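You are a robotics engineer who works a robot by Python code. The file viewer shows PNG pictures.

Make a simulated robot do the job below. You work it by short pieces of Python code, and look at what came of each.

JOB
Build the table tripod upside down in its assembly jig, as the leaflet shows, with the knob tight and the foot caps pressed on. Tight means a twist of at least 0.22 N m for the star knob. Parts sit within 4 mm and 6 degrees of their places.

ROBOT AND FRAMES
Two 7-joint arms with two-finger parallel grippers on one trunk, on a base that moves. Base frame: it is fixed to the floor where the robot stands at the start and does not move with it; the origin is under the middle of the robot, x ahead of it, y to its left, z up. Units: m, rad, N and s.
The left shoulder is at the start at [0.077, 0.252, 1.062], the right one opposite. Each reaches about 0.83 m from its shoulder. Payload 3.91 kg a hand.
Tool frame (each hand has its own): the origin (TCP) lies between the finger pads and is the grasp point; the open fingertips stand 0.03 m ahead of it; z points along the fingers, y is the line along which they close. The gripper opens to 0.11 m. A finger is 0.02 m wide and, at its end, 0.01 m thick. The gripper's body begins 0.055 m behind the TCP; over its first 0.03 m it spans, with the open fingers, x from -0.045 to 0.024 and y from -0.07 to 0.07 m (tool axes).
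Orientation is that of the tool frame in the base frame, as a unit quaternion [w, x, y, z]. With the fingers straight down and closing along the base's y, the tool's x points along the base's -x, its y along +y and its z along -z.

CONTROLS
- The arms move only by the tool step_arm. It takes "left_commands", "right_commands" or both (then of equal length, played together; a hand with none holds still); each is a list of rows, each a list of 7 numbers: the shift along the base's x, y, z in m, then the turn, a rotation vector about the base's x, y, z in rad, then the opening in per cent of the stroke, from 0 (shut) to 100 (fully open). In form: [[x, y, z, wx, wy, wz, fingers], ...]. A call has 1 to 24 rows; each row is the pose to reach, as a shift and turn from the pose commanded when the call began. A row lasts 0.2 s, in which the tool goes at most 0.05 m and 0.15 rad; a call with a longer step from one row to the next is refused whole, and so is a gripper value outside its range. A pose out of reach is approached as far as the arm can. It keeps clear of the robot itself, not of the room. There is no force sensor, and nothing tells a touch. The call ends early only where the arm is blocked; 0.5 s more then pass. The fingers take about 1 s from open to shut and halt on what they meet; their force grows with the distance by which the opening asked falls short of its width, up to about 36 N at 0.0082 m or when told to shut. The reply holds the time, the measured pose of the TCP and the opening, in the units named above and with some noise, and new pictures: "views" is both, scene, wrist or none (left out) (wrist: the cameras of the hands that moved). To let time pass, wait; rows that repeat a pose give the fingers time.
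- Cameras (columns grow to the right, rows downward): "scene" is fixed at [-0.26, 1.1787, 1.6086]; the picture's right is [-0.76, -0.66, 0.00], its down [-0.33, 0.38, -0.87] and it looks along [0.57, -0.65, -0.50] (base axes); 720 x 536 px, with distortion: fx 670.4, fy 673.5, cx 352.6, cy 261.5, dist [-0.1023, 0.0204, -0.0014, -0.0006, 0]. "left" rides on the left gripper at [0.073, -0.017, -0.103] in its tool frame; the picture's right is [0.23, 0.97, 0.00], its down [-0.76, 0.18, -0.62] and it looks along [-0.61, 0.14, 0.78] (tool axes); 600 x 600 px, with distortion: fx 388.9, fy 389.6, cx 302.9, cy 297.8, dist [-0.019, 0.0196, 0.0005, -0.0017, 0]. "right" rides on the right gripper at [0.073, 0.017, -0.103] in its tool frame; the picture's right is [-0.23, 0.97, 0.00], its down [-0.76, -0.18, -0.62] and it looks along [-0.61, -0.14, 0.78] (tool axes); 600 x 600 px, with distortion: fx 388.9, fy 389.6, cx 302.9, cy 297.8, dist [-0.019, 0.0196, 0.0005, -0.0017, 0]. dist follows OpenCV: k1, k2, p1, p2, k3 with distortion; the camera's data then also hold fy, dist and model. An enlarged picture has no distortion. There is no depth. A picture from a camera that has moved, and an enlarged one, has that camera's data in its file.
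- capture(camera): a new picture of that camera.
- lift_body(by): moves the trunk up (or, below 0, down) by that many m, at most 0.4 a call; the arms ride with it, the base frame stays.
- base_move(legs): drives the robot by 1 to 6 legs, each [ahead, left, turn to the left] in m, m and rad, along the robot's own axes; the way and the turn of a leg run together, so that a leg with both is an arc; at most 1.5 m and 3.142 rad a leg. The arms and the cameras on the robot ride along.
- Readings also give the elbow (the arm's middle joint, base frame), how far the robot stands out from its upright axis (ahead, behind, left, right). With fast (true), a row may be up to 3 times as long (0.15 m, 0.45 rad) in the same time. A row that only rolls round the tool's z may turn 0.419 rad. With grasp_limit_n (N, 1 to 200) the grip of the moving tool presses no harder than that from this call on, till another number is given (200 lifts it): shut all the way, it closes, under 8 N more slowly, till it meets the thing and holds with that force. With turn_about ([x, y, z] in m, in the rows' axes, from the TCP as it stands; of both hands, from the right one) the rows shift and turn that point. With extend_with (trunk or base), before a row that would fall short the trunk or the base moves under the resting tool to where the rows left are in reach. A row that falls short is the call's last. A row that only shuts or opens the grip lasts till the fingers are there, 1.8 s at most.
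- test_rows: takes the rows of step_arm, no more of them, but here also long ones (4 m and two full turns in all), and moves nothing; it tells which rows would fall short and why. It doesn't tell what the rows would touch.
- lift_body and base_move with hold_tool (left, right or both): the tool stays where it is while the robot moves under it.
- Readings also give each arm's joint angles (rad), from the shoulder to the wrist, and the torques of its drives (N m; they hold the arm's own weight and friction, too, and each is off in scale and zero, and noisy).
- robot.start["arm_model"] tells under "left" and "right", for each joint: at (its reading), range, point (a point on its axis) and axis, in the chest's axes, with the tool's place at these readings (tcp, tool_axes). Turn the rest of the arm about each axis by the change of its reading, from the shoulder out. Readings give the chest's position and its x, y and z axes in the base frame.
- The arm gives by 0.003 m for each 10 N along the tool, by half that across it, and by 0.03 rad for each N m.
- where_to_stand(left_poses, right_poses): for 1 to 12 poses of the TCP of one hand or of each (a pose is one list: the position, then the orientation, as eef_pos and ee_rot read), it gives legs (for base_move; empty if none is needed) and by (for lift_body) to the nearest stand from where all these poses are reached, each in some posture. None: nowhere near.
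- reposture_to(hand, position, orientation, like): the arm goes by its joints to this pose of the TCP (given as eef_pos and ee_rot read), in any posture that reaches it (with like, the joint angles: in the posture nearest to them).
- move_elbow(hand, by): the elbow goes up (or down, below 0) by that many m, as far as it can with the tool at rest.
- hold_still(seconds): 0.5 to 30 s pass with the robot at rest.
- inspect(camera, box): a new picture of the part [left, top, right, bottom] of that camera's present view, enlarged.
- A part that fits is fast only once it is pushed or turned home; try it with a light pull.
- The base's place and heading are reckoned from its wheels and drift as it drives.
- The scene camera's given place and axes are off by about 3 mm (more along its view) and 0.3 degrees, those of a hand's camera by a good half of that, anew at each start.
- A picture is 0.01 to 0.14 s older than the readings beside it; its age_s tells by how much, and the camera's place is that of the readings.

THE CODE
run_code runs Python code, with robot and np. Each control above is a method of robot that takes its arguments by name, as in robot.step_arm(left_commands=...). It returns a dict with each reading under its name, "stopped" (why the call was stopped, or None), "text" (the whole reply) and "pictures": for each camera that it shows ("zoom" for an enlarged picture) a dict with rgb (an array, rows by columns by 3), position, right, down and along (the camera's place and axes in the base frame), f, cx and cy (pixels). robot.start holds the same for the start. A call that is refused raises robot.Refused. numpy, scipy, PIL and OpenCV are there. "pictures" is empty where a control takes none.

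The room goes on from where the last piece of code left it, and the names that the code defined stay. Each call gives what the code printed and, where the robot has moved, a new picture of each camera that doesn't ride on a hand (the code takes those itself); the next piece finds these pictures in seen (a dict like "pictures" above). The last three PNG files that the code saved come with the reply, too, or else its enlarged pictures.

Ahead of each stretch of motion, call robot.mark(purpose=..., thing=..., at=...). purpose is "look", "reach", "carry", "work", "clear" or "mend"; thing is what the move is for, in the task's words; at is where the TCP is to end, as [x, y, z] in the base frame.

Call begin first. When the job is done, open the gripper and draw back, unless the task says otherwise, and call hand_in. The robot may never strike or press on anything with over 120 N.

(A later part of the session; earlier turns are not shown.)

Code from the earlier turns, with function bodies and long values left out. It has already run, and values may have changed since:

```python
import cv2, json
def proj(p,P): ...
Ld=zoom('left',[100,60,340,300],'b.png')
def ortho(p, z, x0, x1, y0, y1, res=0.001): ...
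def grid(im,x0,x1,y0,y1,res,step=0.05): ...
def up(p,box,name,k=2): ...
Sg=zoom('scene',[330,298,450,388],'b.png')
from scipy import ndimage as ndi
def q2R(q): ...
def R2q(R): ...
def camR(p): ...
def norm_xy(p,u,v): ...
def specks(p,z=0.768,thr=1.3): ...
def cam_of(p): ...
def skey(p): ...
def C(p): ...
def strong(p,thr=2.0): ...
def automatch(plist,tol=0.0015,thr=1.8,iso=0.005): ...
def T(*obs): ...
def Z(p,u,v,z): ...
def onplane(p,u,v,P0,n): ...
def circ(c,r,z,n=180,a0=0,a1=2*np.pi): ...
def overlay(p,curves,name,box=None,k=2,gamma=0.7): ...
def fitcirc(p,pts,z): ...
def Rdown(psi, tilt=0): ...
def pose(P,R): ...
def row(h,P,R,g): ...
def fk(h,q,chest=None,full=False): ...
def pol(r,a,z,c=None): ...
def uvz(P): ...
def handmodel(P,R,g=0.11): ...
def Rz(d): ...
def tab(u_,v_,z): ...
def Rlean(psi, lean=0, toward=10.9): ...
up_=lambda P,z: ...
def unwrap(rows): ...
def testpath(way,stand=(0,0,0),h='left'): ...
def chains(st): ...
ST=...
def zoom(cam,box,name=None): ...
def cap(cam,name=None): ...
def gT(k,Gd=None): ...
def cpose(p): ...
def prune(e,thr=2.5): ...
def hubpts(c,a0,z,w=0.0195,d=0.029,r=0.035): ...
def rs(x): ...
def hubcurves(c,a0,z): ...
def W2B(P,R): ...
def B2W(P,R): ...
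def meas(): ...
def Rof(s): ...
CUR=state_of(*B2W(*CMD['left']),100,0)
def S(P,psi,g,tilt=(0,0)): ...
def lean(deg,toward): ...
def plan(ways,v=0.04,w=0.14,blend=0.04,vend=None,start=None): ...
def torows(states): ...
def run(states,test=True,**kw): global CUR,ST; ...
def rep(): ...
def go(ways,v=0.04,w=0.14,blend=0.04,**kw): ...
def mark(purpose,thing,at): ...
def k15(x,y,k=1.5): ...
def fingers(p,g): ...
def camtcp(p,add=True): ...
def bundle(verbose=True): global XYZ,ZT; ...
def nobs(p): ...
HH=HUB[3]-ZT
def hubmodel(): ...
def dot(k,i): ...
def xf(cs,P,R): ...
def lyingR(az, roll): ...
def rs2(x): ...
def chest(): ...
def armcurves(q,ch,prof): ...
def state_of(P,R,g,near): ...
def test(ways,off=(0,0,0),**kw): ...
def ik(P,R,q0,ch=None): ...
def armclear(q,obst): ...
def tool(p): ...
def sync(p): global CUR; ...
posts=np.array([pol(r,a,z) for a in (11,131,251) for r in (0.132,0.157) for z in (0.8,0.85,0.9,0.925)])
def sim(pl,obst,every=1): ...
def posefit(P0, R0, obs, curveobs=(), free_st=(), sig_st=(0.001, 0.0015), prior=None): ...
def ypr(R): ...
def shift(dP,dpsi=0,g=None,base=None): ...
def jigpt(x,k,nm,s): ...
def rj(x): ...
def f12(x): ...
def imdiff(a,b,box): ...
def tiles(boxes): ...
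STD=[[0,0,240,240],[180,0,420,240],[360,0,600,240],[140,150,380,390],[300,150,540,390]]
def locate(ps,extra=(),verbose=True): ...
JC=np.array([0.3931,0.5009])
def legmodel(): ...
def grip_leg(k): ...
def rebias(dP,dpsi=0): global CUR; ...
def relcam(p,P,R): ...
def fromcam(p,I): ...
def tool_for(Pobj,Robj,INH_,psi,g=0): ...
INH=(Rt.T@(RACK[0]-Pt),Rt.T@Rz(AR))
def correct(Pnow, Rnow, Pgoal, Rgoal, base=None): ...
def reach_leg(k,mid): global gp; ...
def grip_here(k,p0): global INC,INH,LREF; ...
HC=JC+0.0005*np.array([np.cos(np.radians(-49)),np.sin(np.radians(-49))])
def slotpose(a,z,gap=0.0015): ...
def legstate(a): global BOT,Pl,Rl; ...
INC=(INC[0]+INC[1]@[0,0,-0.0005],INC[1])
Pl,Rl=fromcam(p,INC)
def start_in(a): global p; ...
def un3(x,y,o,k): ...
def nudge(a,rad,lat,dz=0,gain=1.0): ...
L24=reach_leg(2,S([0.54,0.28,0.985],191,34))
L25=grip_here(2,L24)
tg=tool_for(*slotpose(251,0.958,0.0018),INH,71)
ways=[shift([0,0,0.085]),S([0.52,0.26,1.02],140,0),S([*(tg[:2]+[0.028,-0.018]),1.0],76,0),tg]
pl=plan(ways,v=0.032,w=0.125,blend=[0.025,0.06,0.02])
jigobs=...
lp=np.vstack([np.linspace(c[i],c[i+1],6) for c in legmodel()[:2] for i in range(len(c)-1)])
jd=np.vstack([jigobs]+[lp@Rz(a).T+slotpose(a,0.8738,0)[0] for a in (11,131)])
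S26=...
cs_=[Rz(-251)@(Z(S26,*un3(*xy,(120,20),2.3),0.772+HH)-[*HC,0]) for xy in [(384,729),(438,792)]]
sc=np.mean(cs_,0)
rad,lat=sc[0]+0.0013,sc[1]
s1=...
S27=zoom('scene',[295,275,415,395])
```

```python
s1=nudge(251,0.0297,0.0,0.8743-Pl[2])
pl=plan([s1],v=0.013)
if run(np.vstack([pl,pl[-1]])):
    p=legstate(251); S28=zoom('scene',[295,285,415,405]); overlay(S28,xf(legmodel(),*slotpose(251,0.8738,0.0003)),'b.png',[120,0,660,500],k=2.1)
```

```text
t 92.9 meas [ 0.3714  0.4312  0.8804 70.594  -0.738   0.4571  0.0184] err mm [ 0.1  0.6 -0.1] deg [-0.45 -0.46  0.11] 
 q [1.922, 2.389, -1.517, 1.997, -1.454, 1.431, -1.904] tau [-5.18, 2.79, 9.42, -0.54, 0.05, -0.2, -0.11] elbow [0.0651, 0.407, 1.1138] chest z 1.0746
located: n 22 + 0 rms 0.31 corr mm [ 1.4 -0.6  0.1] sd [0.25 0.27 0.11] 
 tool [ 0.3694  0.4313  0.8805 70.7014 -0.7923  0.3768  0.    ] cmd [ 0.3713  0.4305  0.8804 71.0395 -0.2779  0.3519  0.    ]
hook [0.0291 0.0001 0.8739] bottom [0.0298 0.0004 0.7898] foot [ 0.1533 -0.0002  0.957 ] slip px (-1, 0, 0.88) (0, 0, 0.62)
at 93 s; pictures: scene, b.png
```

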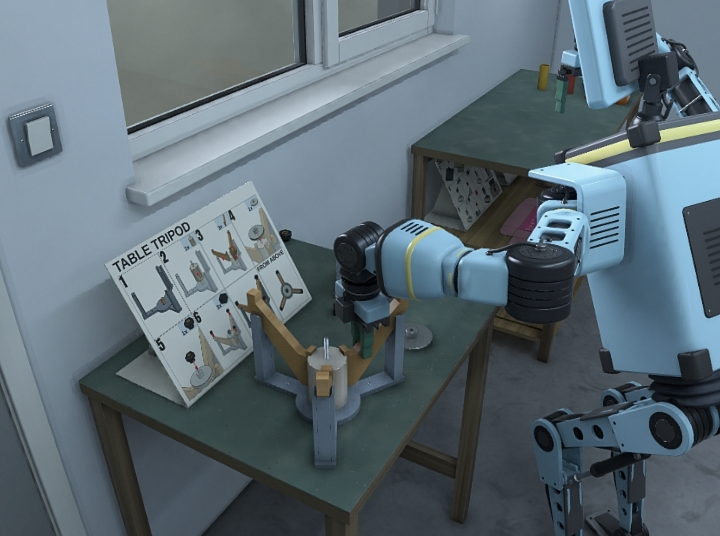

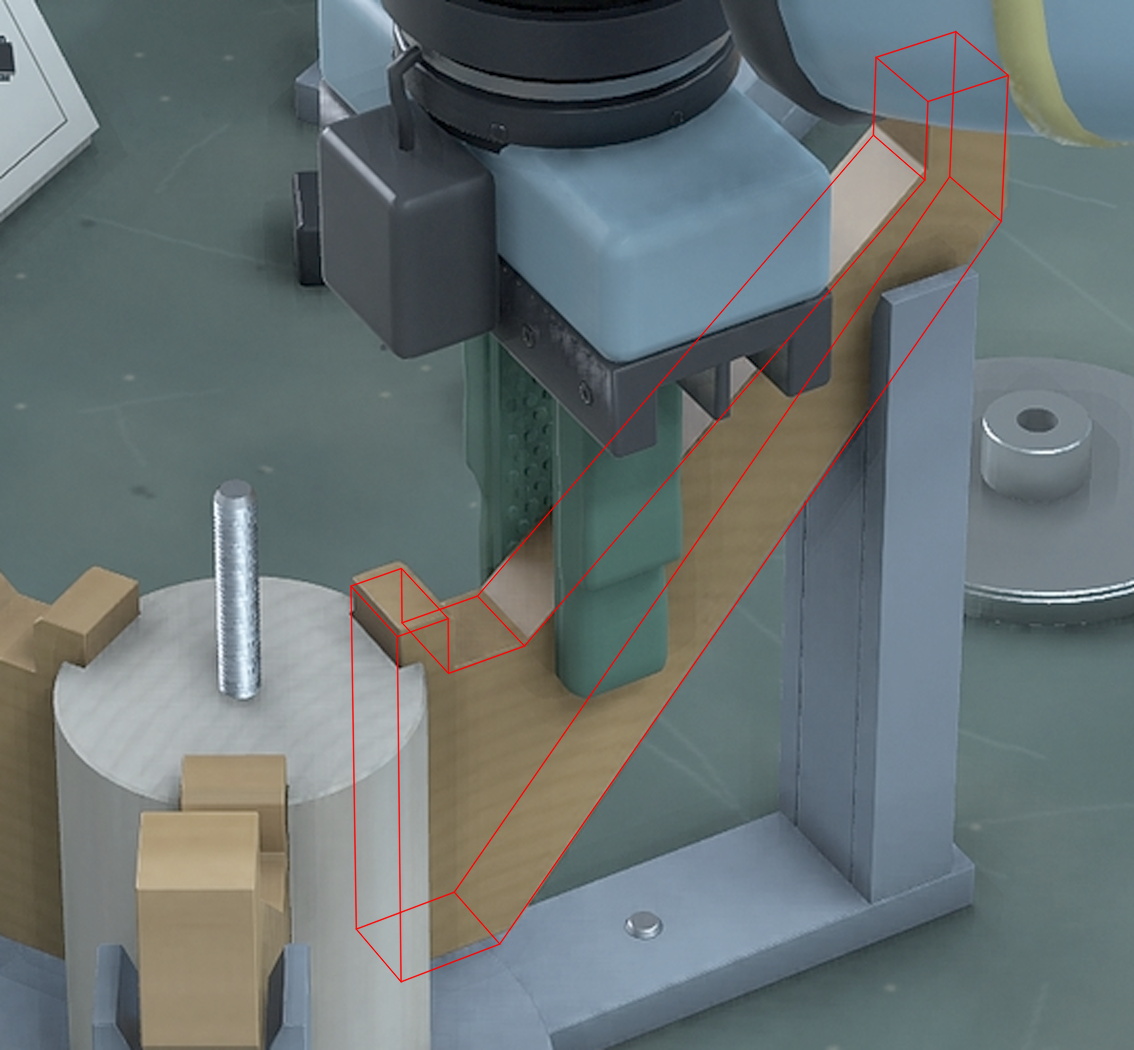

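```python
mark('clear','leg',CUR[:3]+[0,0,0.1])
run([shift([0,0,0],g=36)],test=False)
DC=XYZ['m_disc'].copy(); print(DC)
print('boss',fitcirc(Ld,[(146,178),(155,153),(176,147),(198,158),(207,183),(198,205),(178,211),(156,200)],DC[2]),'hole',fitcirc(Ld,[(165,178),(170,169),(181,169),(187,180),(182,191),(170,189)],DC[2]))
for z in (0.768,0.770,0.772): print(z,fitcirc(Ld,[(74,140),(90,85),(150,47),(215,60),(275,115),(295,190),(270,255),(215,277),(140,258),(90,203)],z)[0],fitcirc(Sg,[(450,151),(500,150),(560,165),(600,195),(612,228),(595,268),(550,294),(500,301),(445,297)],z)[0])
def footpts(): return np.array([pol(r,a,z,JC)+Rz(a)[:,1]*y for a in (11,131,251) for y in (-0.012,0.012) for r,z in [(0.1,0.9),(0.125,0.922),(0.143,0.958),(0.165,0.958),(0.165,0.92)]])
FP=footpts()
for psi in (110,150,190):
    ways=[shift([0.005,0,0.11]),S([0.43,0.31,0.99],(70+psi)/2,42),S([*(DC[:2]+[0.01,0.01]),0.89],psi,42),S([*DC[:2],0.802],psi,42)]
    print(psi,test(ways)); sim(plan(ways),FP,3)
```

```text
t 93.5 meas [ 0.3714  0.4312  0.8804 71.1668 -0.8338  0.3871  0.0395] err mm [ 0.1  0.6 -0.1] deg [ 0.13 -0.56  0.04] 
 q [1.92, 2.389, -1.517, 1.997, -1.454, 1.429, -1.894] tau [-6.05, 2.76, 9.23, -0.87, 0.17, -0.12, -0.11] elbow [0.0651, 0.407, 1.1138] chest z 1.0747
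[0.3984 0.2386 0.7831]
boss (array([0.398 , 0.2389, 0.0122]), array([-0.0002, -0.0005,  0.0001,  0.0007, -0.0003, -0.0004,  0.0001,
        0.0005])) hole (array([0.3982, 0.2388, 0.0045]), array([-0.0002, -0.0002,  0.0004, -0.0003, -0.    ,  0.0002]))
0.768 [0.3989 0.2389 0.0446] [0.3989 0.2383 0.0452]
0.77 [0.3982 0.2394 0.0444] [0.3974 0.2405 0.0451]
0.772 [0.3975 0.2399 0.0442] [0.3958 0.2427 0.045 ]
110 every row is in reach
[0.372 0.431 0.902] [ 1.9   2.4  -1.45  2.   -1.43  1.48 -1.89] 0.0 0.09 [0.07 0.41 1.12]
[0.395 0.389 0.99 ] [ 1.81  2.34 -1.12  2.03 -1.27  1.66 -1.64] 0.0 0.154 [0.09 0.41 1.14]
[0.423 0.289 0.956] [ 1.69  2.21 -1.06  2.25 -1.28  1.52 -0.94] 0.0 0.128 [0.14 0.41 1.15]
[0.404 0.244 0.849] [ 1.6   2.13 -1.34  2.43 -1.57  1.21 -0.48] 0.0 0.054 [0.17 0.42 1.15]
[0.398 0.239 0.802] [ 1.56  2.06 -1.48  2.43 -1.73  1.1  -0.39] 0.0 0.022 [0.19 0.42 1.14]
150 every row is in reach
[0.372 0.431 0.901] [ 1.9   2.4  -1.45  2.   -1.43  1.48 -1.89] 0.0 0.089 [0.07 0.41 1.12]
[0.388 0.403 0.99 ] [ 1.81  2.37 -1.14  2.   -1.27  1.66 -1.65] 0.0 0.157 [0.08 0.4  1.15]
[0.42  0.333 0.99 ] [ 1.7   2.27 -1.01  2.12 -1.23  1.6  -1.01] 0.0 0.155 [0.12 0.41 1.16]
[0.422 0.286 0.951] [ 1.62  2.23 -1.04  2.27 -1.27  1.46 -0.44] 0.0 0.128 [0.14 0.41 1.17]
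[0.408 0.25  0.884] [ 1.53  2.18 -1.18  2.41 -1.43  1.25  0.12] 0.0 0.083 [0.16 0.41 1.17]
[0.398 0.239 0.802] [ 1.45  2.06 -1.41  2.43 -1.72  1.05  0.31] 0.0 0.026 [0.2  0.41 1.15]
190 every row is in reach
[0.372 0.431 0.902] [ 1.9   2.4  -1.45  2.   -1.43  1.48 -1.89] 0.0 0.09 [0.07 0.41 1.12]
[0.385 0.412 0.99 ] [ 1.81  2.38 -1.15  1.98 -1.28  1.66 -1.68] 0.0 0.158 [0.08 0.4  1.14]
[0.406 0.365 0.99 ] [ 1.73  2.33 -1.07  2.07 -1.23  1.61 -1.12] 0.0 0.156 [0.1  0.41 1.16]
[0.426 0.318 0.989] [ 1.62  2.26 -0.97  2.14 -1.2   1.56 -0.56] 0.0 0.158 [0.13 0.41 1.17]
[0.423 0.29  0.958] [ 1.55  2.26 -1.    2.25 -1.23  1.43 -0.06] 0.0 0.137 [0.14 0.4  1.18]
[0.415 0.267 0.919] [ 1.48  2.25 -1.07  2.35 -1.31  1.28  0.44] 0.0 0.11 [0.15 0.4  1.19]
[0.404 0.244 0.847] [ 1.38  2.16 -1.22  2.43 -1.54  1.08  0.92] 0.0 0.061 [0.18 0.41 1.18]
[0.398 0.239 0.802] [ 1.33  2.07 -1.34  2.43 -1.71  0.98  1.02] 0.0 0.03 [0.21 0.41 1.17]
at 94 s; pictures: scene
```

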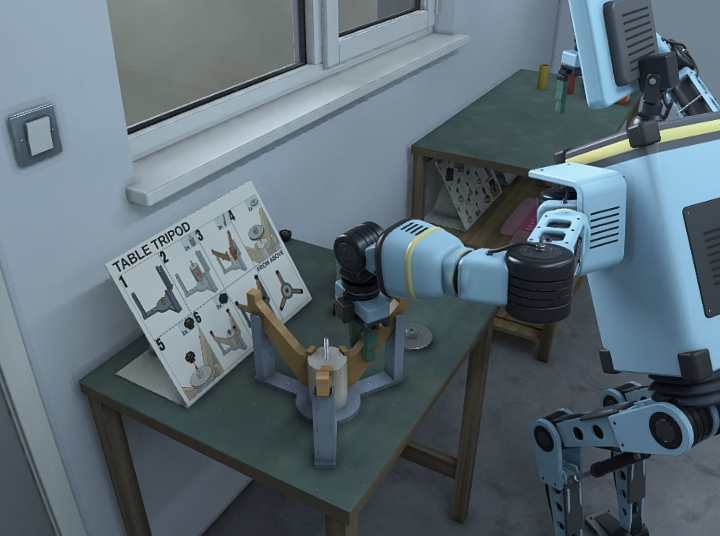

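```python
rebias([-0.001,0.0007,0],-0.1)
psi=170; DC=np.array([0.3983,0.2388,0.7831])
def discmodel(): return [circ([0,0],0.012,0),circ([0,0],0.0045,0),circ([0,0],0.012,-0.014),circ([0,0],0.0447,-0.014),circ([0,0],0.0447,-0.023)]
top=shift([0.003,0,0.115]); top[4:6]=0
ways=[top,S([0.43,0.31,0.995],120,42),S([*(DC[:2]+[0.008,0.008]),0.90],psi-6,42),S([*DC[:2],0.84],psi,42)]
mark('reach','clamp disc',[*DC[:2],0.802])
if go(ways,v=0.038,w=0.145,blend=[0.03,0.05,0.03]):
    T29=tiles(STD); camtcp(T29[0]); locate(T29); L29=zoom('left',[150,50,450,350]); overlay(L29,xf(discmodel(),DC,np.eye(3)),'a.png',k=1.5)
    q,e=ik(np.array([*DC[:2],0.8015]),Rdown(psi),ST['left_joint angles']); print(q,armclear(q,FP))
    S29=zoom('scene',[240,275,420,410],'b.png')
```

```text
t 97.4 meas [  0.3979   0.239    0.8385 170.2691  -0.2545  -0.3238   0.0464] err mm [-0.4  0.2 -1.5] deg [ 0.27 -0.25 -0.32] 
 q [1.422, 2.145, -1.276, 2.452, -1.583, 1.08, 0.6] tau [-0.73, 8.59, 6.94, 0.0, 0.16, -0.22, -0.05] elbow [0.1787, 0.4098, 1.1708] chest z 1.0727
located: n 13 + 0 rms 0.96 corr mm [ 0.8  0.  -0. ] sd [0.23 0.24 0.16] 
 tool [  0.3984   0.2391   0.8382 170.2257  -0.1413  -0.2491   0.    ] cmd [  0.3983   0.2388   0.84   170.       0.       0.      42.    ]
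[ 1.3841  2.0736 -1.3639  2.4295 -1.7053  1.0107  0.6609] (np.float64(0.027897221422521032), array([0.203 , 0.4101, 1.1582]))
at 97 s; pictures: scene, a.png, b.png
```

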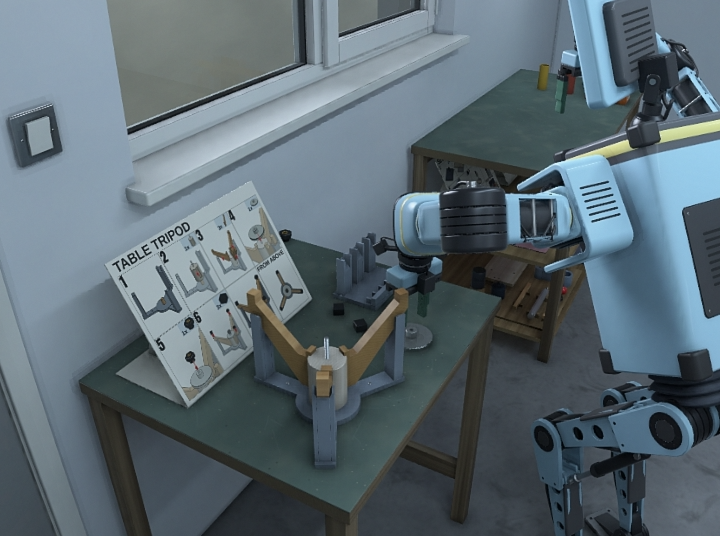

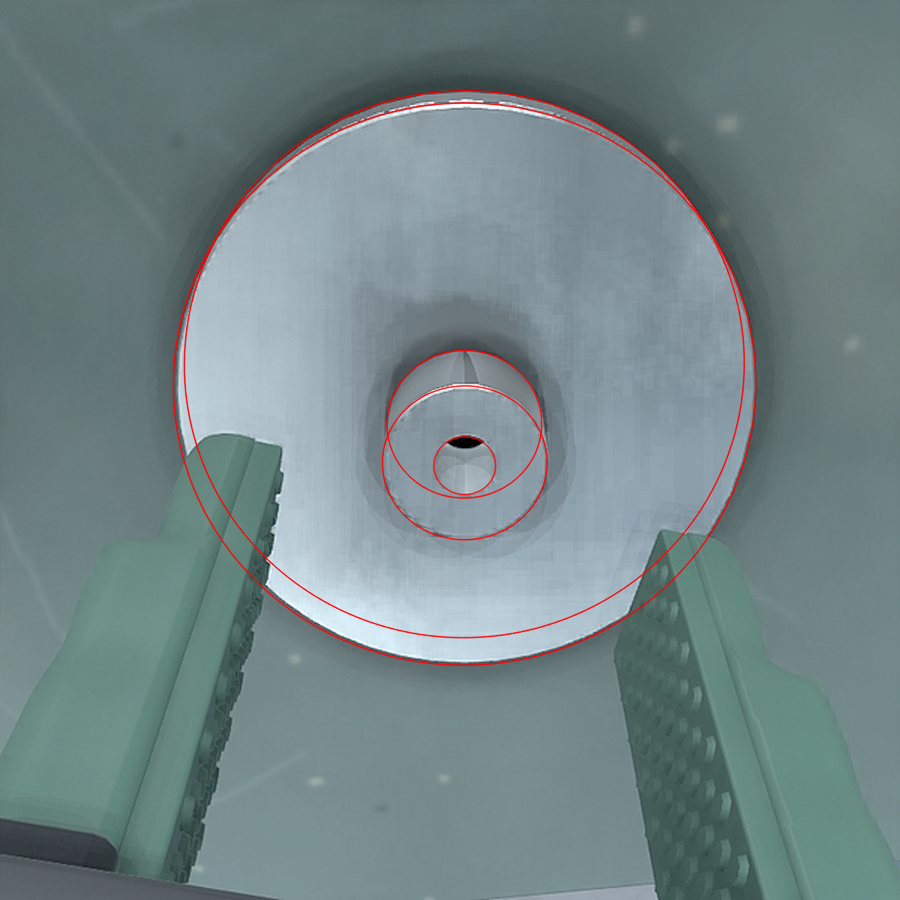

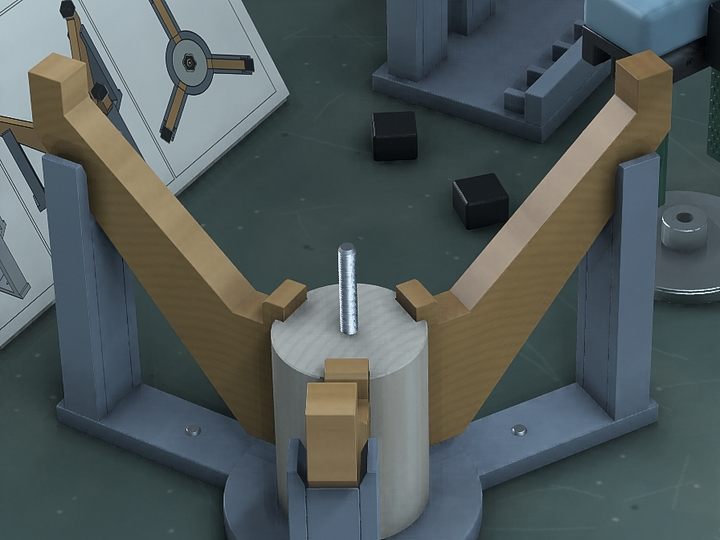

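```python
overlay(S29,sum([xf(legmodel(),*slotpose(a,0.8738,0.0003)) for a in (11,131,251)],[]),'c.png',k=1.8)
if go([S([*DC[:2],0.8028],psi,36)],v=0.018):
    run([shift([0,0,0],g=0)],test=False,grasp_limit_n=25)
    T30=tiles(STD); camtcp(T30[0]); locate(T30); L30=zoom('left',[140,60,460,380]); overlay(L30,xf(discmodel(),DC,np.eye(3)),'a.png',k=1.7)
```

```text
t 98.5 meas [  0.3973   0.2385   0.8014 170.3833  -0.14    -0.3341   0.0402] err mm [-1.  -0.3 -1.4] deg [ 0.38 -0.14 -0.33] 
 q [1.374, 2.079, -1.368, 2.435, -1.716, 0.993, 0.67] tau [-0.24, 8.34, 6.48, 0.17, 0.08, -0.23, -0.11] elbow [0.1986, 0.4112, 1.1643] chest z 1.0727
t 99.8 meas [  0.3968   0.2374   0.8018 169.917   -0.0168  -0.2301   0.0231] err mm [-1.5 -1.4 -1. ] deg [-0.08 -0.02 -0.23] 
 q [1.374, 2.077, -1.365, 2.435, -1.717, 0.997, 0.668] tau [0.84, 8.93, 6.19, 0.48, 0.19, -0.29, -0.12] elbow [0.1961, 0.4102, 1.1629] chest z 1.0727
located: n 12 + 0 rms 1.34 corr mm [0.5 0.2 1.1] sd [0.23 0.19 0.13] 
 tool [  0.3971   0.2377   0.8009 169.9907  -0.0778  -0.3158   0.    ] cmd [  0.3983   0.2388   0.8028 170.       0.       0.       0.    ]
at 100 s; pictures: scene, c.png, a.png
```

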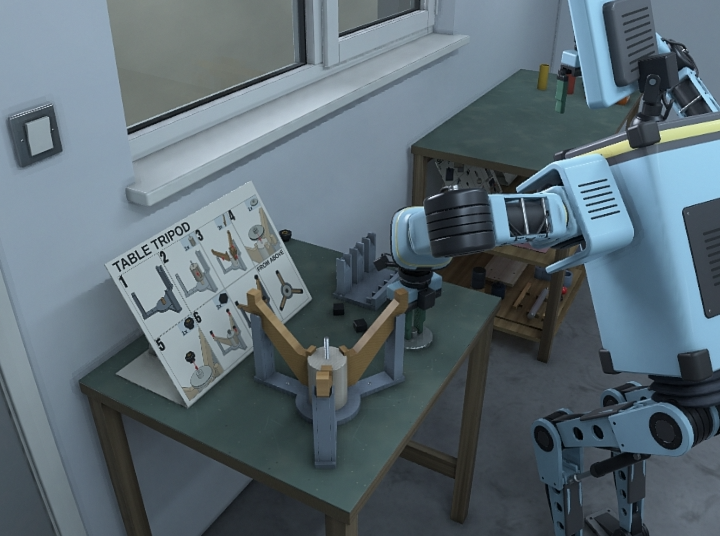

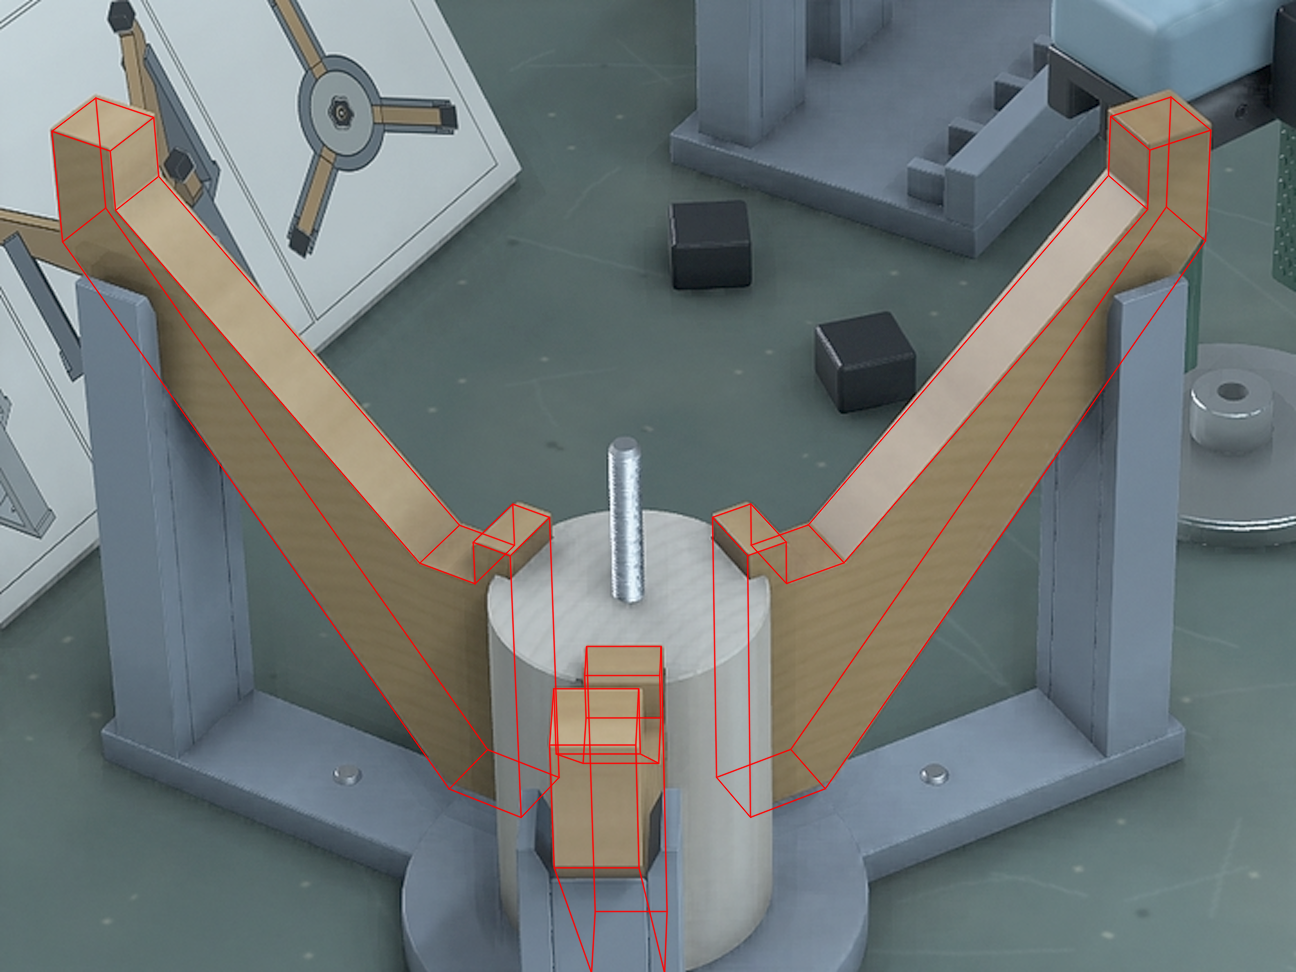

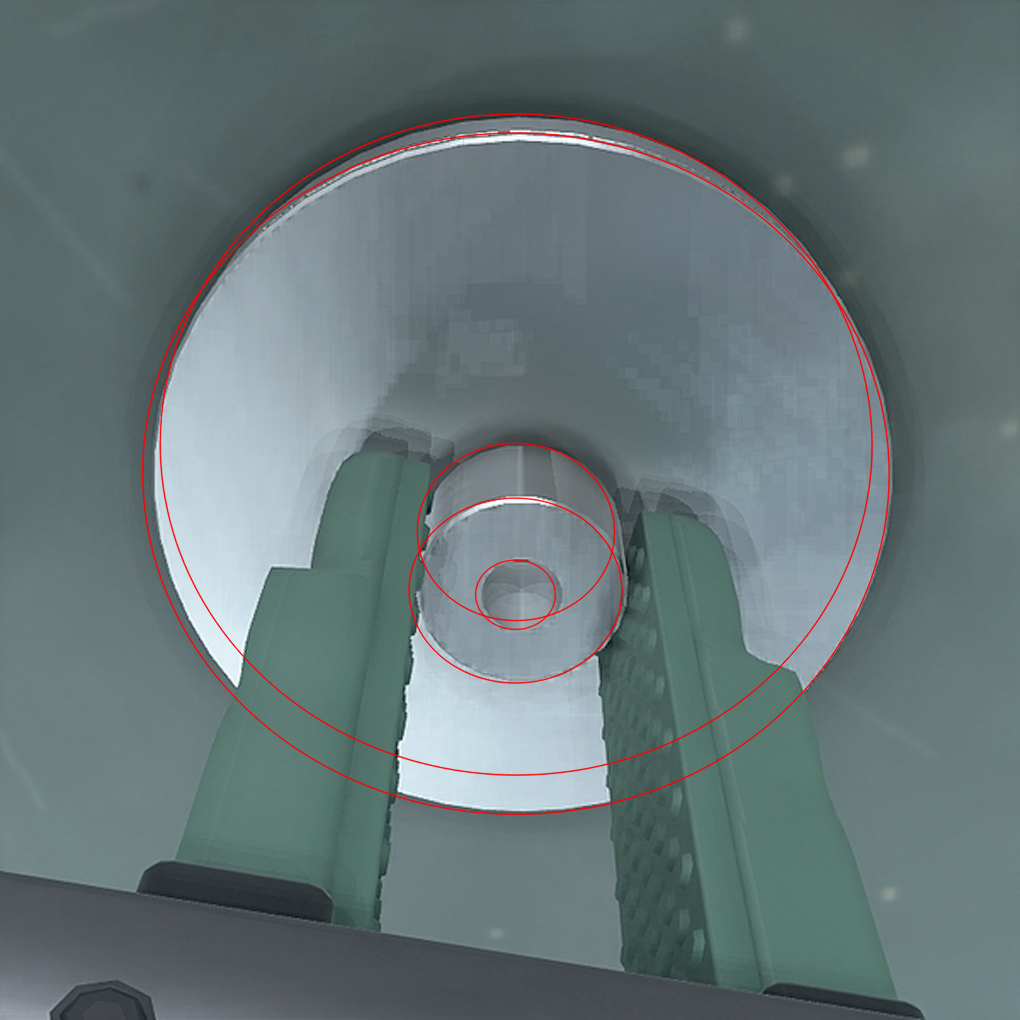

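```python
def edgepts(p,curve,P,R,rng=8,n=None,thr=4):
    # strongest edge along the normals of a projected model curve
    g=cv2.GaussianBlur(p['rgb'].astype(np.float32),(0,0),1.0); uv=proj(C(p),curve@R.T+P); out=[]
    for i in range(1,len(uv)-1):
        t=uv[i+1]-uv[i-1]; nn=np.array([-t[1],t[0]])/np.linalg.norm(t); s=np.arange(-rng,rng+0.01,0.5); xy=uv[i]+s[:,None]*nn
        if xy.min()<2 or xy[:,0].max()>g.shape[1]-3 or xy[:,1].max()>g.shape[0]-3: continue
        v=np.stack([ndi.map_coordinates(g[...,c],[xy[:,1],xy[:,0]],order=1) for c in range(3)],1); d=np.linalg.norm(v[2:]-v[:-2],axis=1); j=np.argmax(d)
        if d[j]>thr: out.append(xy[j+1])
    return out
Pd=np.array([0.3983,0.2381,0.7831]); Pt,Rt=tool(T30[0]); INH=(Rt.T@(Pd-Pt),Rt.T); INC=relcam(L30,Pd,np.eye(3)); print(INH[0])
tg=tool_for(np.array([*HC,0.945]),np.eye(3),INH,psi); print(tg)
ways=[shift([0.003,0.002,0.06]),S([0.455,0.34,0.965],psi,0),S([*(tg[:2]+[0.02,-0.025]),0.985],psi,0),tg]
pl=plan(ways,v=0.03,blend=[0.02,0.05,0.02]); print(len(pl))
mark('carry','clamp disc',[*HC,0.91])
if run(pl[:3]) and ST['left_gripper_width']>0.02 and run(np.vstack([pl[3:],pl[-1]])):
    T31=tiles(STD); camtcp(T31[0]); locate(T31); L31=zoom('left',[140,60,460,380]); Pd,Rd=fromcam(L31,INC); print(Pd,(Pd[:2]-HC)*1000,ypr(Rd))
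    overlay(L31,xf(discmodel(),Pd,Rd),'a.png',k=1.7); S31=zoom('scene',[265,285,385,375]); overlay(S31,xf(discmodel(),Pd,Rd),'b.png',[180,60,560,480],k=2.5)
```

```text
[ 0.001  -0.0006  0.0178]
[  0.3923   0.5001   0.9628 169.9907  -0.0778  -0.3158   0.    ]
14
t 101.0 meas [  0.4094   0.2543   0.8764 169.917   -0.0168  -0.2301   0.0231] err mm [1.5 1.4 1.1] deg [-0.08 -0.02 -0.23] 
 q [1.443, 2.208, -1.166, 2.402, -1.431, 1.162, 0.476] tau [-0.84, 7.82, 7.39, -0.88, 0.0, -0.3, -0.09] elbow [0.1586, 0.4041, 1.1812] chest z 1.0726
t 103.5 meas [  0.3925   0.5011   0.9618 169.917   -0.0168  -0.2301   0.0231] err mm [ 0.2  1.  -1. ] deg [-0.07  0.06  0.09] 
 q [1.62, 2.36, -1.272, 1.672, -1.22, 1.456, -0.424] tau [-5.15, 7.75, 9.72, -2.27, 0.1, -0.1, -0.07] elbow [0.0988, 0.3987, 1.177] chest z 1.073
located: n 23 + 0 rms 0.57 corr mm [-1.9  0.9  0.3] sd [0.35 0.34 0.18] 
 tool [  0.3919   0.5006   0.9619 169.9958  -0.0255  -0.3585   0.    ] cmd [  0.3923   0.5001   0.9628 169.9907  -0.0778  -0.3158   0.    ]
[0.3931 0.501  0.9441] [-0.3775  0.455 ] [ 0.01 -0.05 -0.05]
at 104 s; pictures: scene, a.png, b.png
```

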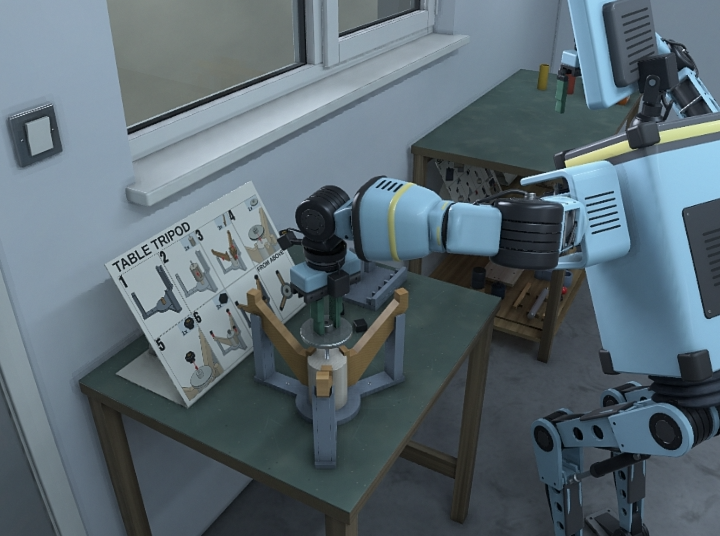

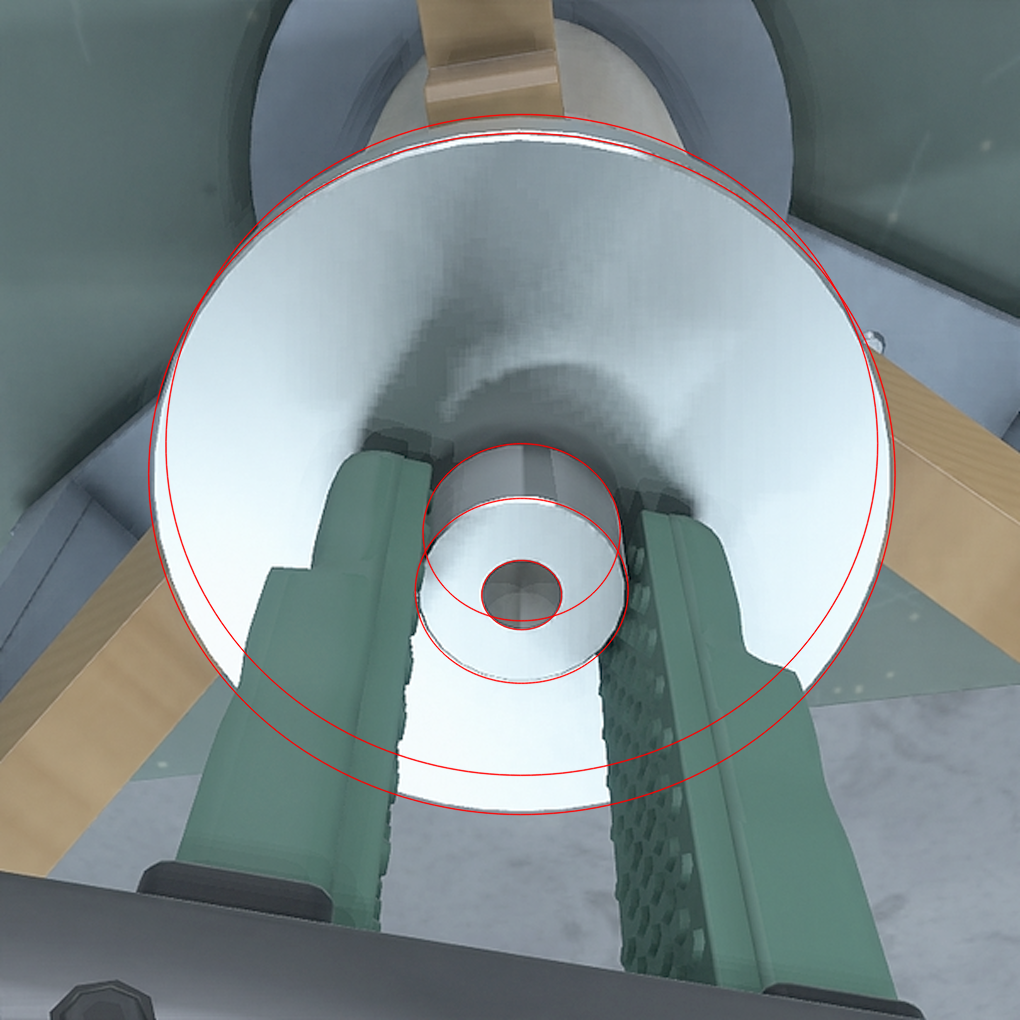

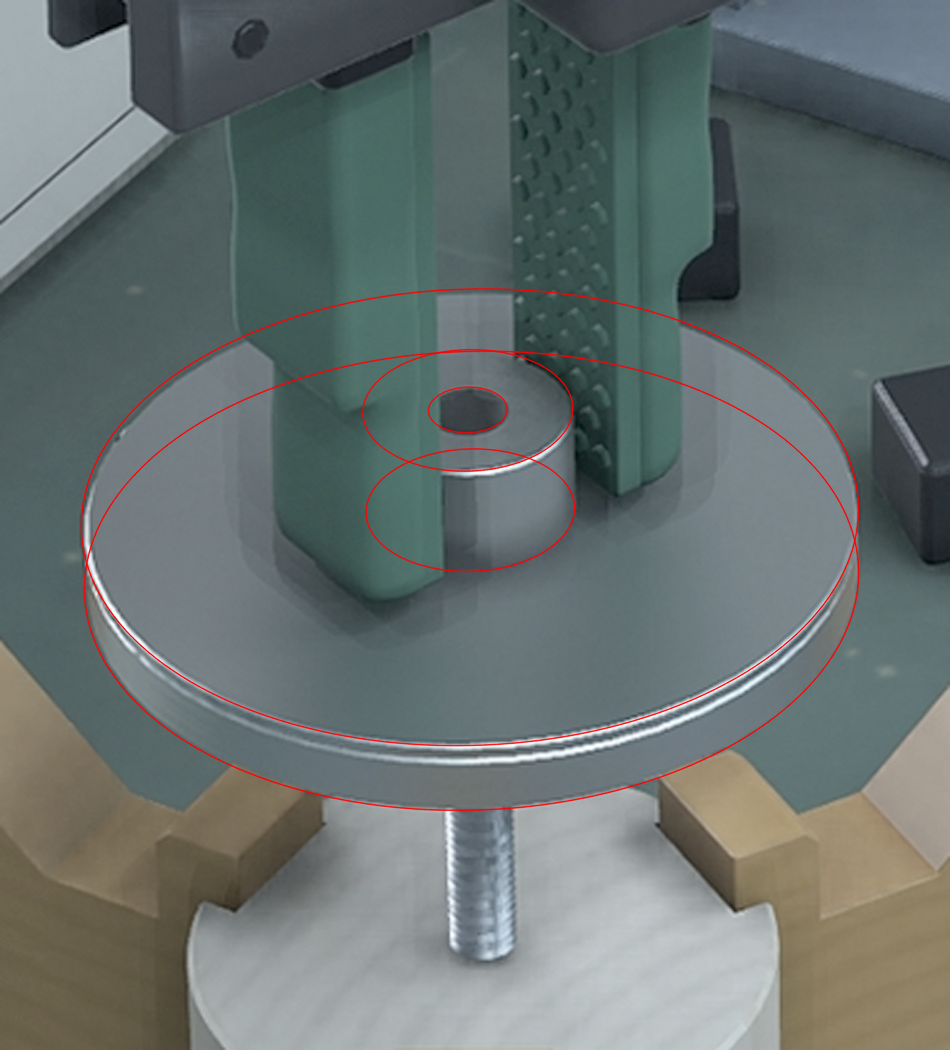

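```python
print('stud top',Z(S27,*un3(335,535,(120,100),3),0.9125),Z(S28,*un3(235,489,(120,0),2.1),0.9125))
SC=Z(S27,*un3(335,535,(120,100),3),0.9125)[:2]
def discstate():
    global Pd,Rd
    T_=tiles(STD); camtcp(T_[0]); locate(T_); p=zoom('left',[140,60,460,380]); Pd,Rd=fromcam(p,INC); print('disc',Pd,(Pd[:2]-SC)*1000,ypr(Rd),'slip',imdiff(L31,p,[260,280,350,380]),imdiff(L31,p,[200,60,420,110])); return p
s1=shift([*(SC-Pd[:2]),0.9315-Pd[2]])
if run([(CUR+s1)/2,s1,s1]):
    p=discstate()
    if np.linalg.norm(Pd[:2]-SC)>0.0006:
        s1=shift([*(0.9*(SC-Pd[:2])),0]); run([s1,s1]); p=discstate()
    if np.linalg.norm(Pd[:2]-SC)<0.0008:
        run([shift([0,0,-z]) for z in (0.002,0.004,0.006,0.008)]); p=discstate()
    overlay(p,xf(discmodel(),Pd,Rd),'a.png',k=1.5)
```

```text
stud top [0.3937 0.5002 0.9125] [0.3937 0.5001 0.9125]
t 104.3 meas [  0.3927   0.4996   0.9502 169.8028  -0.017   -0.2301   0.0231] err mm [-0.2  0.2  0.1] deg [-0.19  0.06  0.09] 
 q [1.625, 2.354, -1.3, 1.688, -1.229, 1.426, -0.415] tau [-4.03, 7.62, 9.55, -2.8, 0.09, -0.23, -0.14] elbow [0.0952, 0.3981, 1.1721] chest z 1.073
located: n 22 + 0 rms 0.55 corr mm [ 1.  -0.8 -0.3] sd [0.35 0.33 0.19] 
 tool [  0.3931   0.4985   0.9503 169.9166  -0.0556  -0.2663   0.    ] cmd [  0.3929   0.4994   0.9501 169.9907  -0.0778  -0.3158   0.    ]
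disc [0.3942 0.4988 0.9325] [ 0.5502 -1.4207] [-0.07  0.05 -0.02] slip (0, 0, 0.99) (0, 0, 0.89)
t 104.7 meas [  0.3936   0.5014   0.9506 170.0408  -0.1514  -0.4477   0.0231] err mm [1.2 0.7 0.5] deg [ 0.05 -0.07 -0.13] 
 q [1.627, 2.354, -1.302, 1.679, -1.229, 1.428, -0.422] tau [-5.04, 8.05, 9.79, -2.53, 0.16, -0.18, -0.13] elbow [0.0952, 0.3981, 1.1721] chest z 1.073
located: n 22 + 0 rms 0.53 corr mm [ 0.2 -0.1  0.2] sd [0.35 0.29 0.17] 
 tool [  0.3923   0.5013   0.9509 170.0177  -0.1127  -0.3697   0.    ] cmd [  0.3924   0.5007   0.9501 169.9907  -0.0778  -0.3158   0.    ]
disc [0.3934 0.5017 0.9331] [-0.238  1.404] [ 0.03 -0.06  0.04] slip (0, 0, 0.99) (0, 0, 0.96)
at 105 s; pictures: scene, a.png
```

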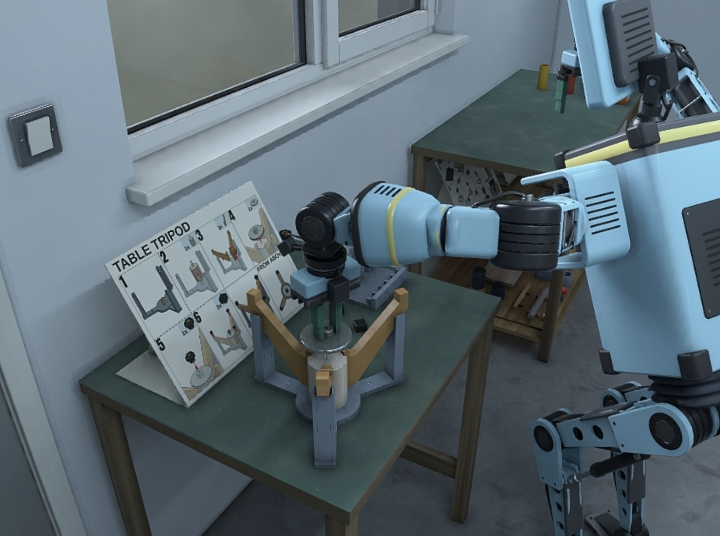

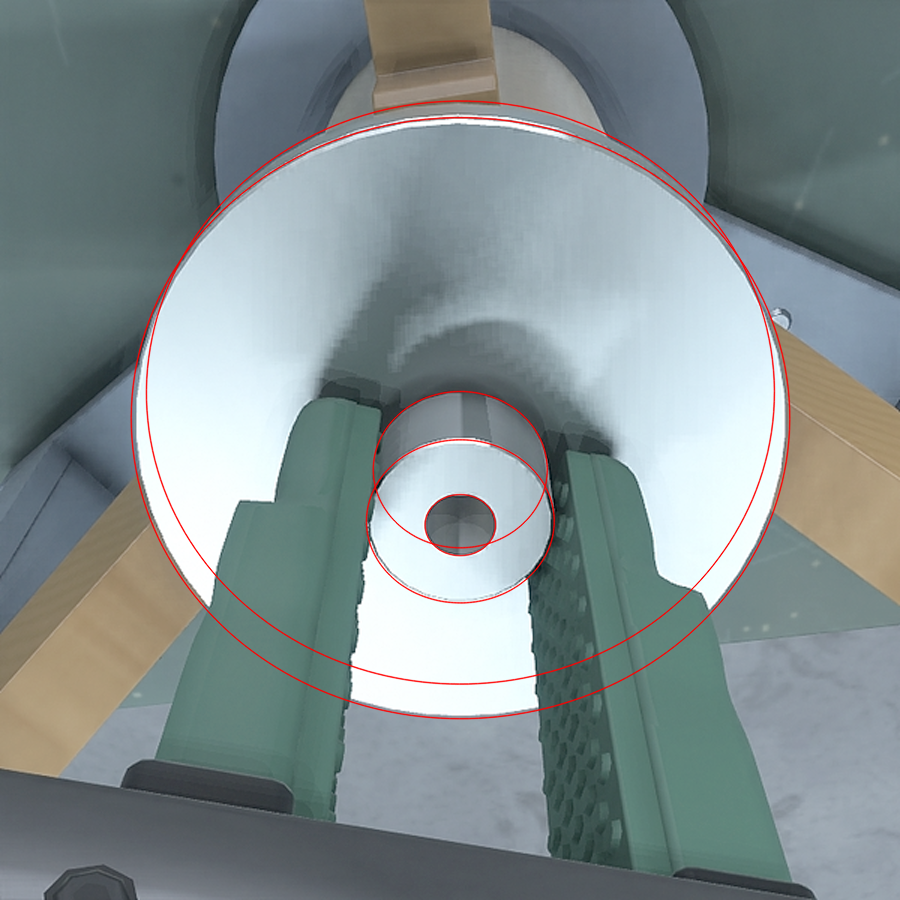

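```python
b=CUR.copy(); b[:2]=[0.3926,0.4999]
if run([b]+[shift([0,0,-z],base=b) for z in (0.001,0.0025,0.004,0.0055,0.007,0.0085)]):
    p=discstate(); overlay(p,xf(discmodel(),Pd,Rd),'a.png',k=1.5)
```

```text
t 106.6 meas [  0.3932   0.499    0.9473 169.917   -0.3082  -0.894    0.0231] err mm [ 0.6 -0.9  5.7] deg [-0.07 -0.23 -0.58] 
 q [1.632, 2.353, -1.316, 1.684, -1.229, 1.41, -0.421] tau [-4.61, 6.46, 5.62, -2.21, -0.34, -0.53, -0.14] elbow [0.0971, 0.401, 1.1719] chest z 1.0718
located: n 21 + 0 rms 0.51 corr mm [ 0.5 -0.4  0.6] sd [0.41 0.3  0.17] 
 tool [  0.3931   0.4991   0.9469 169.9768  -0.2007  -0.9037   0.    ] cmd [  0.3926   0.4999   0.9416 169.9907  -0.0778  -0.3158   0.    ]
disc [0.3944 0.4994 0.9291] [ 0.7431 -0.8442] [-0.   -0.59  0.12] slip (0, 0, 0.98) (0, 0, 0.9)
at 107 s; pictures: scene, a.png
```

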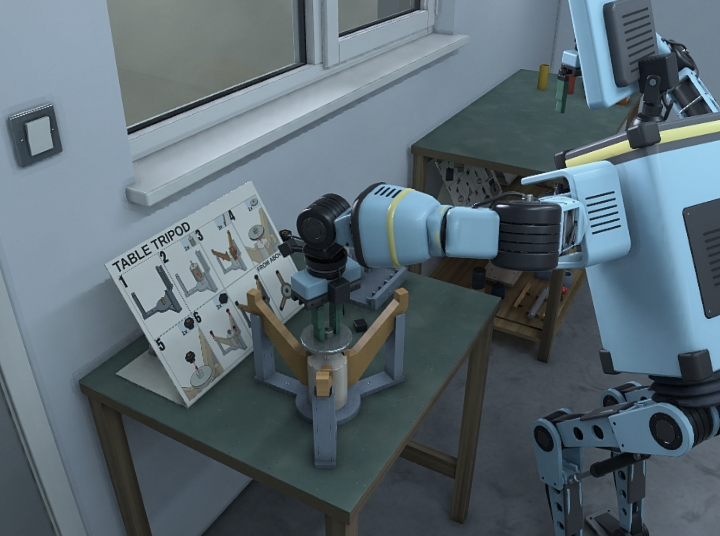

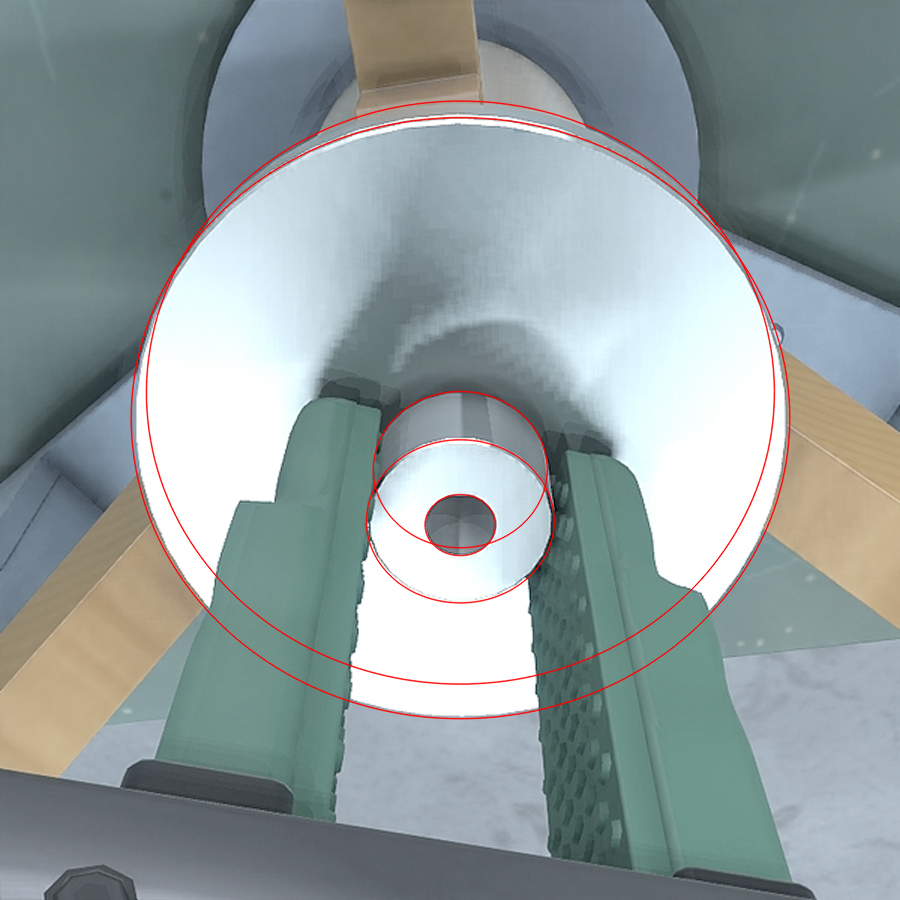

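```python
b=shift([0,0,0.0036])
rows=[b]+[shift([-0.0011*t,0.0012*t,0],base=b) for t in (0.3,0.6,0.9,1.0,1.0)]
if run(rows):
    p=discstate()
```

```text
t 107.8 meas [  0.3936   0.5014   0.9458 169.917   -0.4119  -0.7694   0.0231] err mm [2.1 0.3 0.6] deg [-0.07 -0.33 -0.45] 
 q [1.63, 2.353, -1.318, 1.682, -1.227, 1.408, -0.424] tau [-4.17, 8.16, 9.49, -2.48, 0.03, -0.33, -0.13] elbow [0.0971, 0.401, 1.1719] chest z 1.072
located: n 18 + 0 rms 0.31 corr mm [0.3 0.4 0. ] sd [0.36 0.29 0.18] 
 tool [  0.3927   0.5012   0.9452 169.9978  -0.3821  -0.7355   0.    ] cmd [  0.3915   0.5011   0.9452 169.9907  -0.0778  -0.3158   0.    ]
disc [0.3939 0.5014 0.9274] [0.2555 1.2011] [ 0.02 -0.42  0.3 ] slip (0, 0, 0.99) (0, 0, 0.9)
at 108 s; pictures: scene, 684_zoom.png, 685_zoom.png, 686_zoom.png
```

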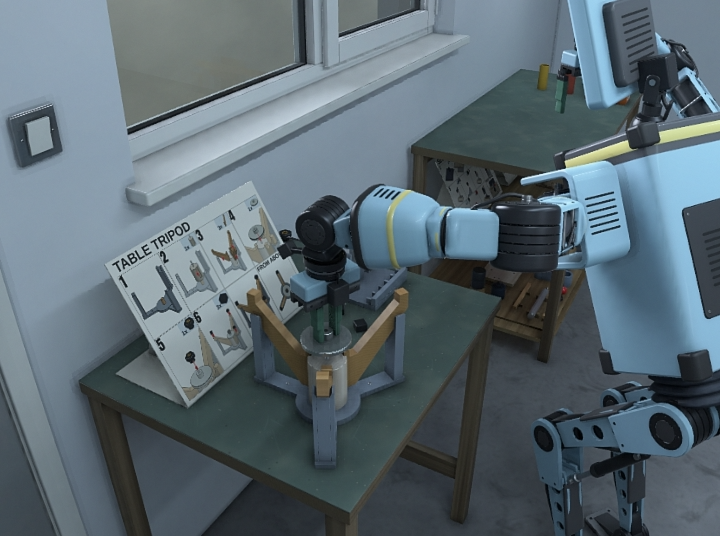

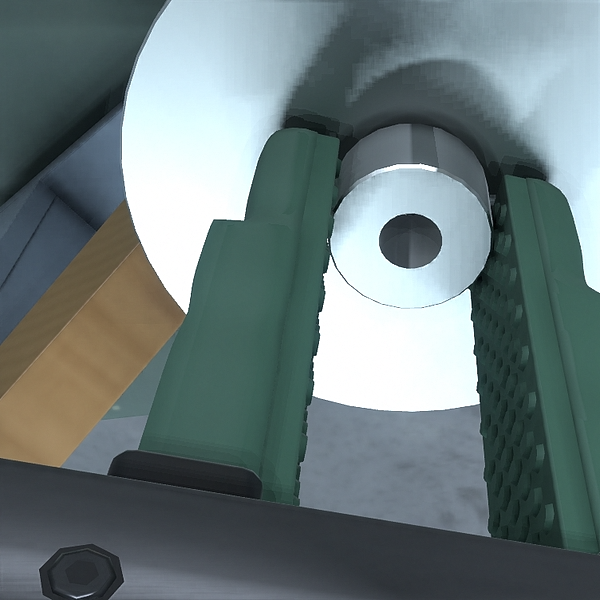

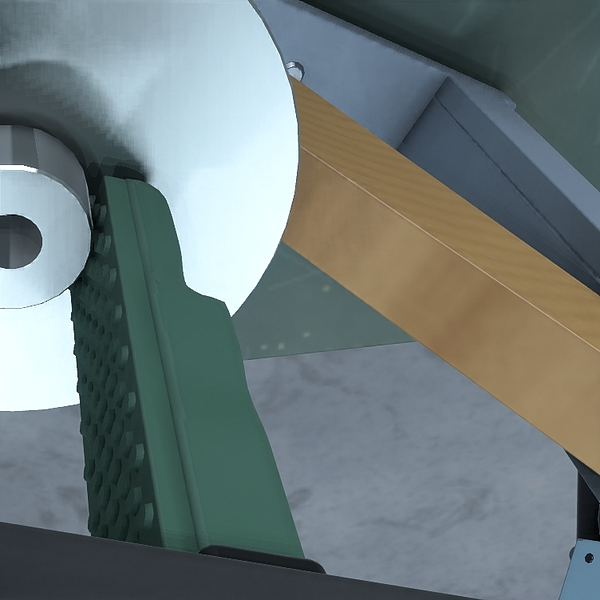

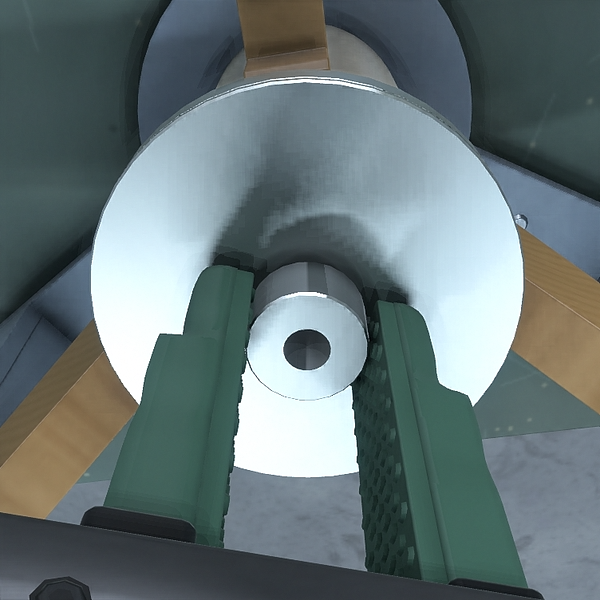

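```python
if go([shift([0.0003,-0.0006,-0.014])],v=0.005):
    p=discstate()
    if abs(meas()[0][2]-CUR[2])<0.0025:
        pl=plan([shift([0,0,0.8912-Pd[2]])],v=0.006)
        if run(np.vstack([pl,pl[-1]])): p=discstate()
overlay(p,xf(discmodel(),Pd,Rd),'a.png',k=1.5); S32=zoom('scene',[265,305,385,395]); overlay(S32,xf(discmodel(),np.array([*SC,0.8908]),np.eye(3)),'b.png',[180,100,560,480],k=2.5)
```

```text
t 109.1 meas [  0.3919   0.5014   0.9327 169.917   -0.2977  -0.7799   0.0231] err mm [0.1 0.9 1.5] deg [-0.07 -0.22 -0.46] 
 q [1.653, 2.346, -1.356, 1.693, -1.25, 1.386, -0.417] tau [-4.53, 7.22, 9.52, -2.4, 0.06, -0.3, -0.14] elbow [0.0981, 0.4007, 1.1646] chest z 1.072
located: n 19 + 0 rms 0.76 corr mm [ 0.2 -1.1  0.4] sd [0.38 0.29 0.17] 
 tool [  0.3926   0.5006   0.9315 169.9625  -0.2334  -0.7965   0.    ] cmd [  0.3918   0.5005   0.9312 169.9907  -0.0778  -0.3158   0.    ]
disc [0.3939 0.5009 0.9137] [0.202  0.6586] [-0.02 -0.48  0.15] slip (0, 0, 0.85) (0, 0, 0.92)
t 110.4 meas [  0.3937   0.5008   0.91   169.917   -0.2977  -0.7799   0.0231] err mm [1.9 0.3 1.3] deg [-0.07 -0.22 -0.46] 
 q [1.663, 2.335, -1.414, 1.705, -1.265, 1.332, -0.412] tau [-4.28, 6.9, 9.44, -1.97, 0.0, -0.27, -0.03] elbow [0.0997, 0.4041, 1.1601] chest z 1.072
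located: n 14 + 0 rms 0.45 corr mm [ 0.7  0.6 -1.1] sd [0.31 0.27 0.17] 
 tool [  0.3922   0.5006   0.9101 170.0044  -0.2881  -0.772    0.    ] cmd [  0.3918   0.5005   0.9087 169.9907  -0.0778  -0.3158   0.    ]
disc [0.3934 0.5009 0.8924] [-0.272   0.6332] [ 0.03 -0.46  0.21] slip (0, 0, 0.47) (0, 0, 0.89)
at 110 s; pictures: scene, a.png, b.png
```

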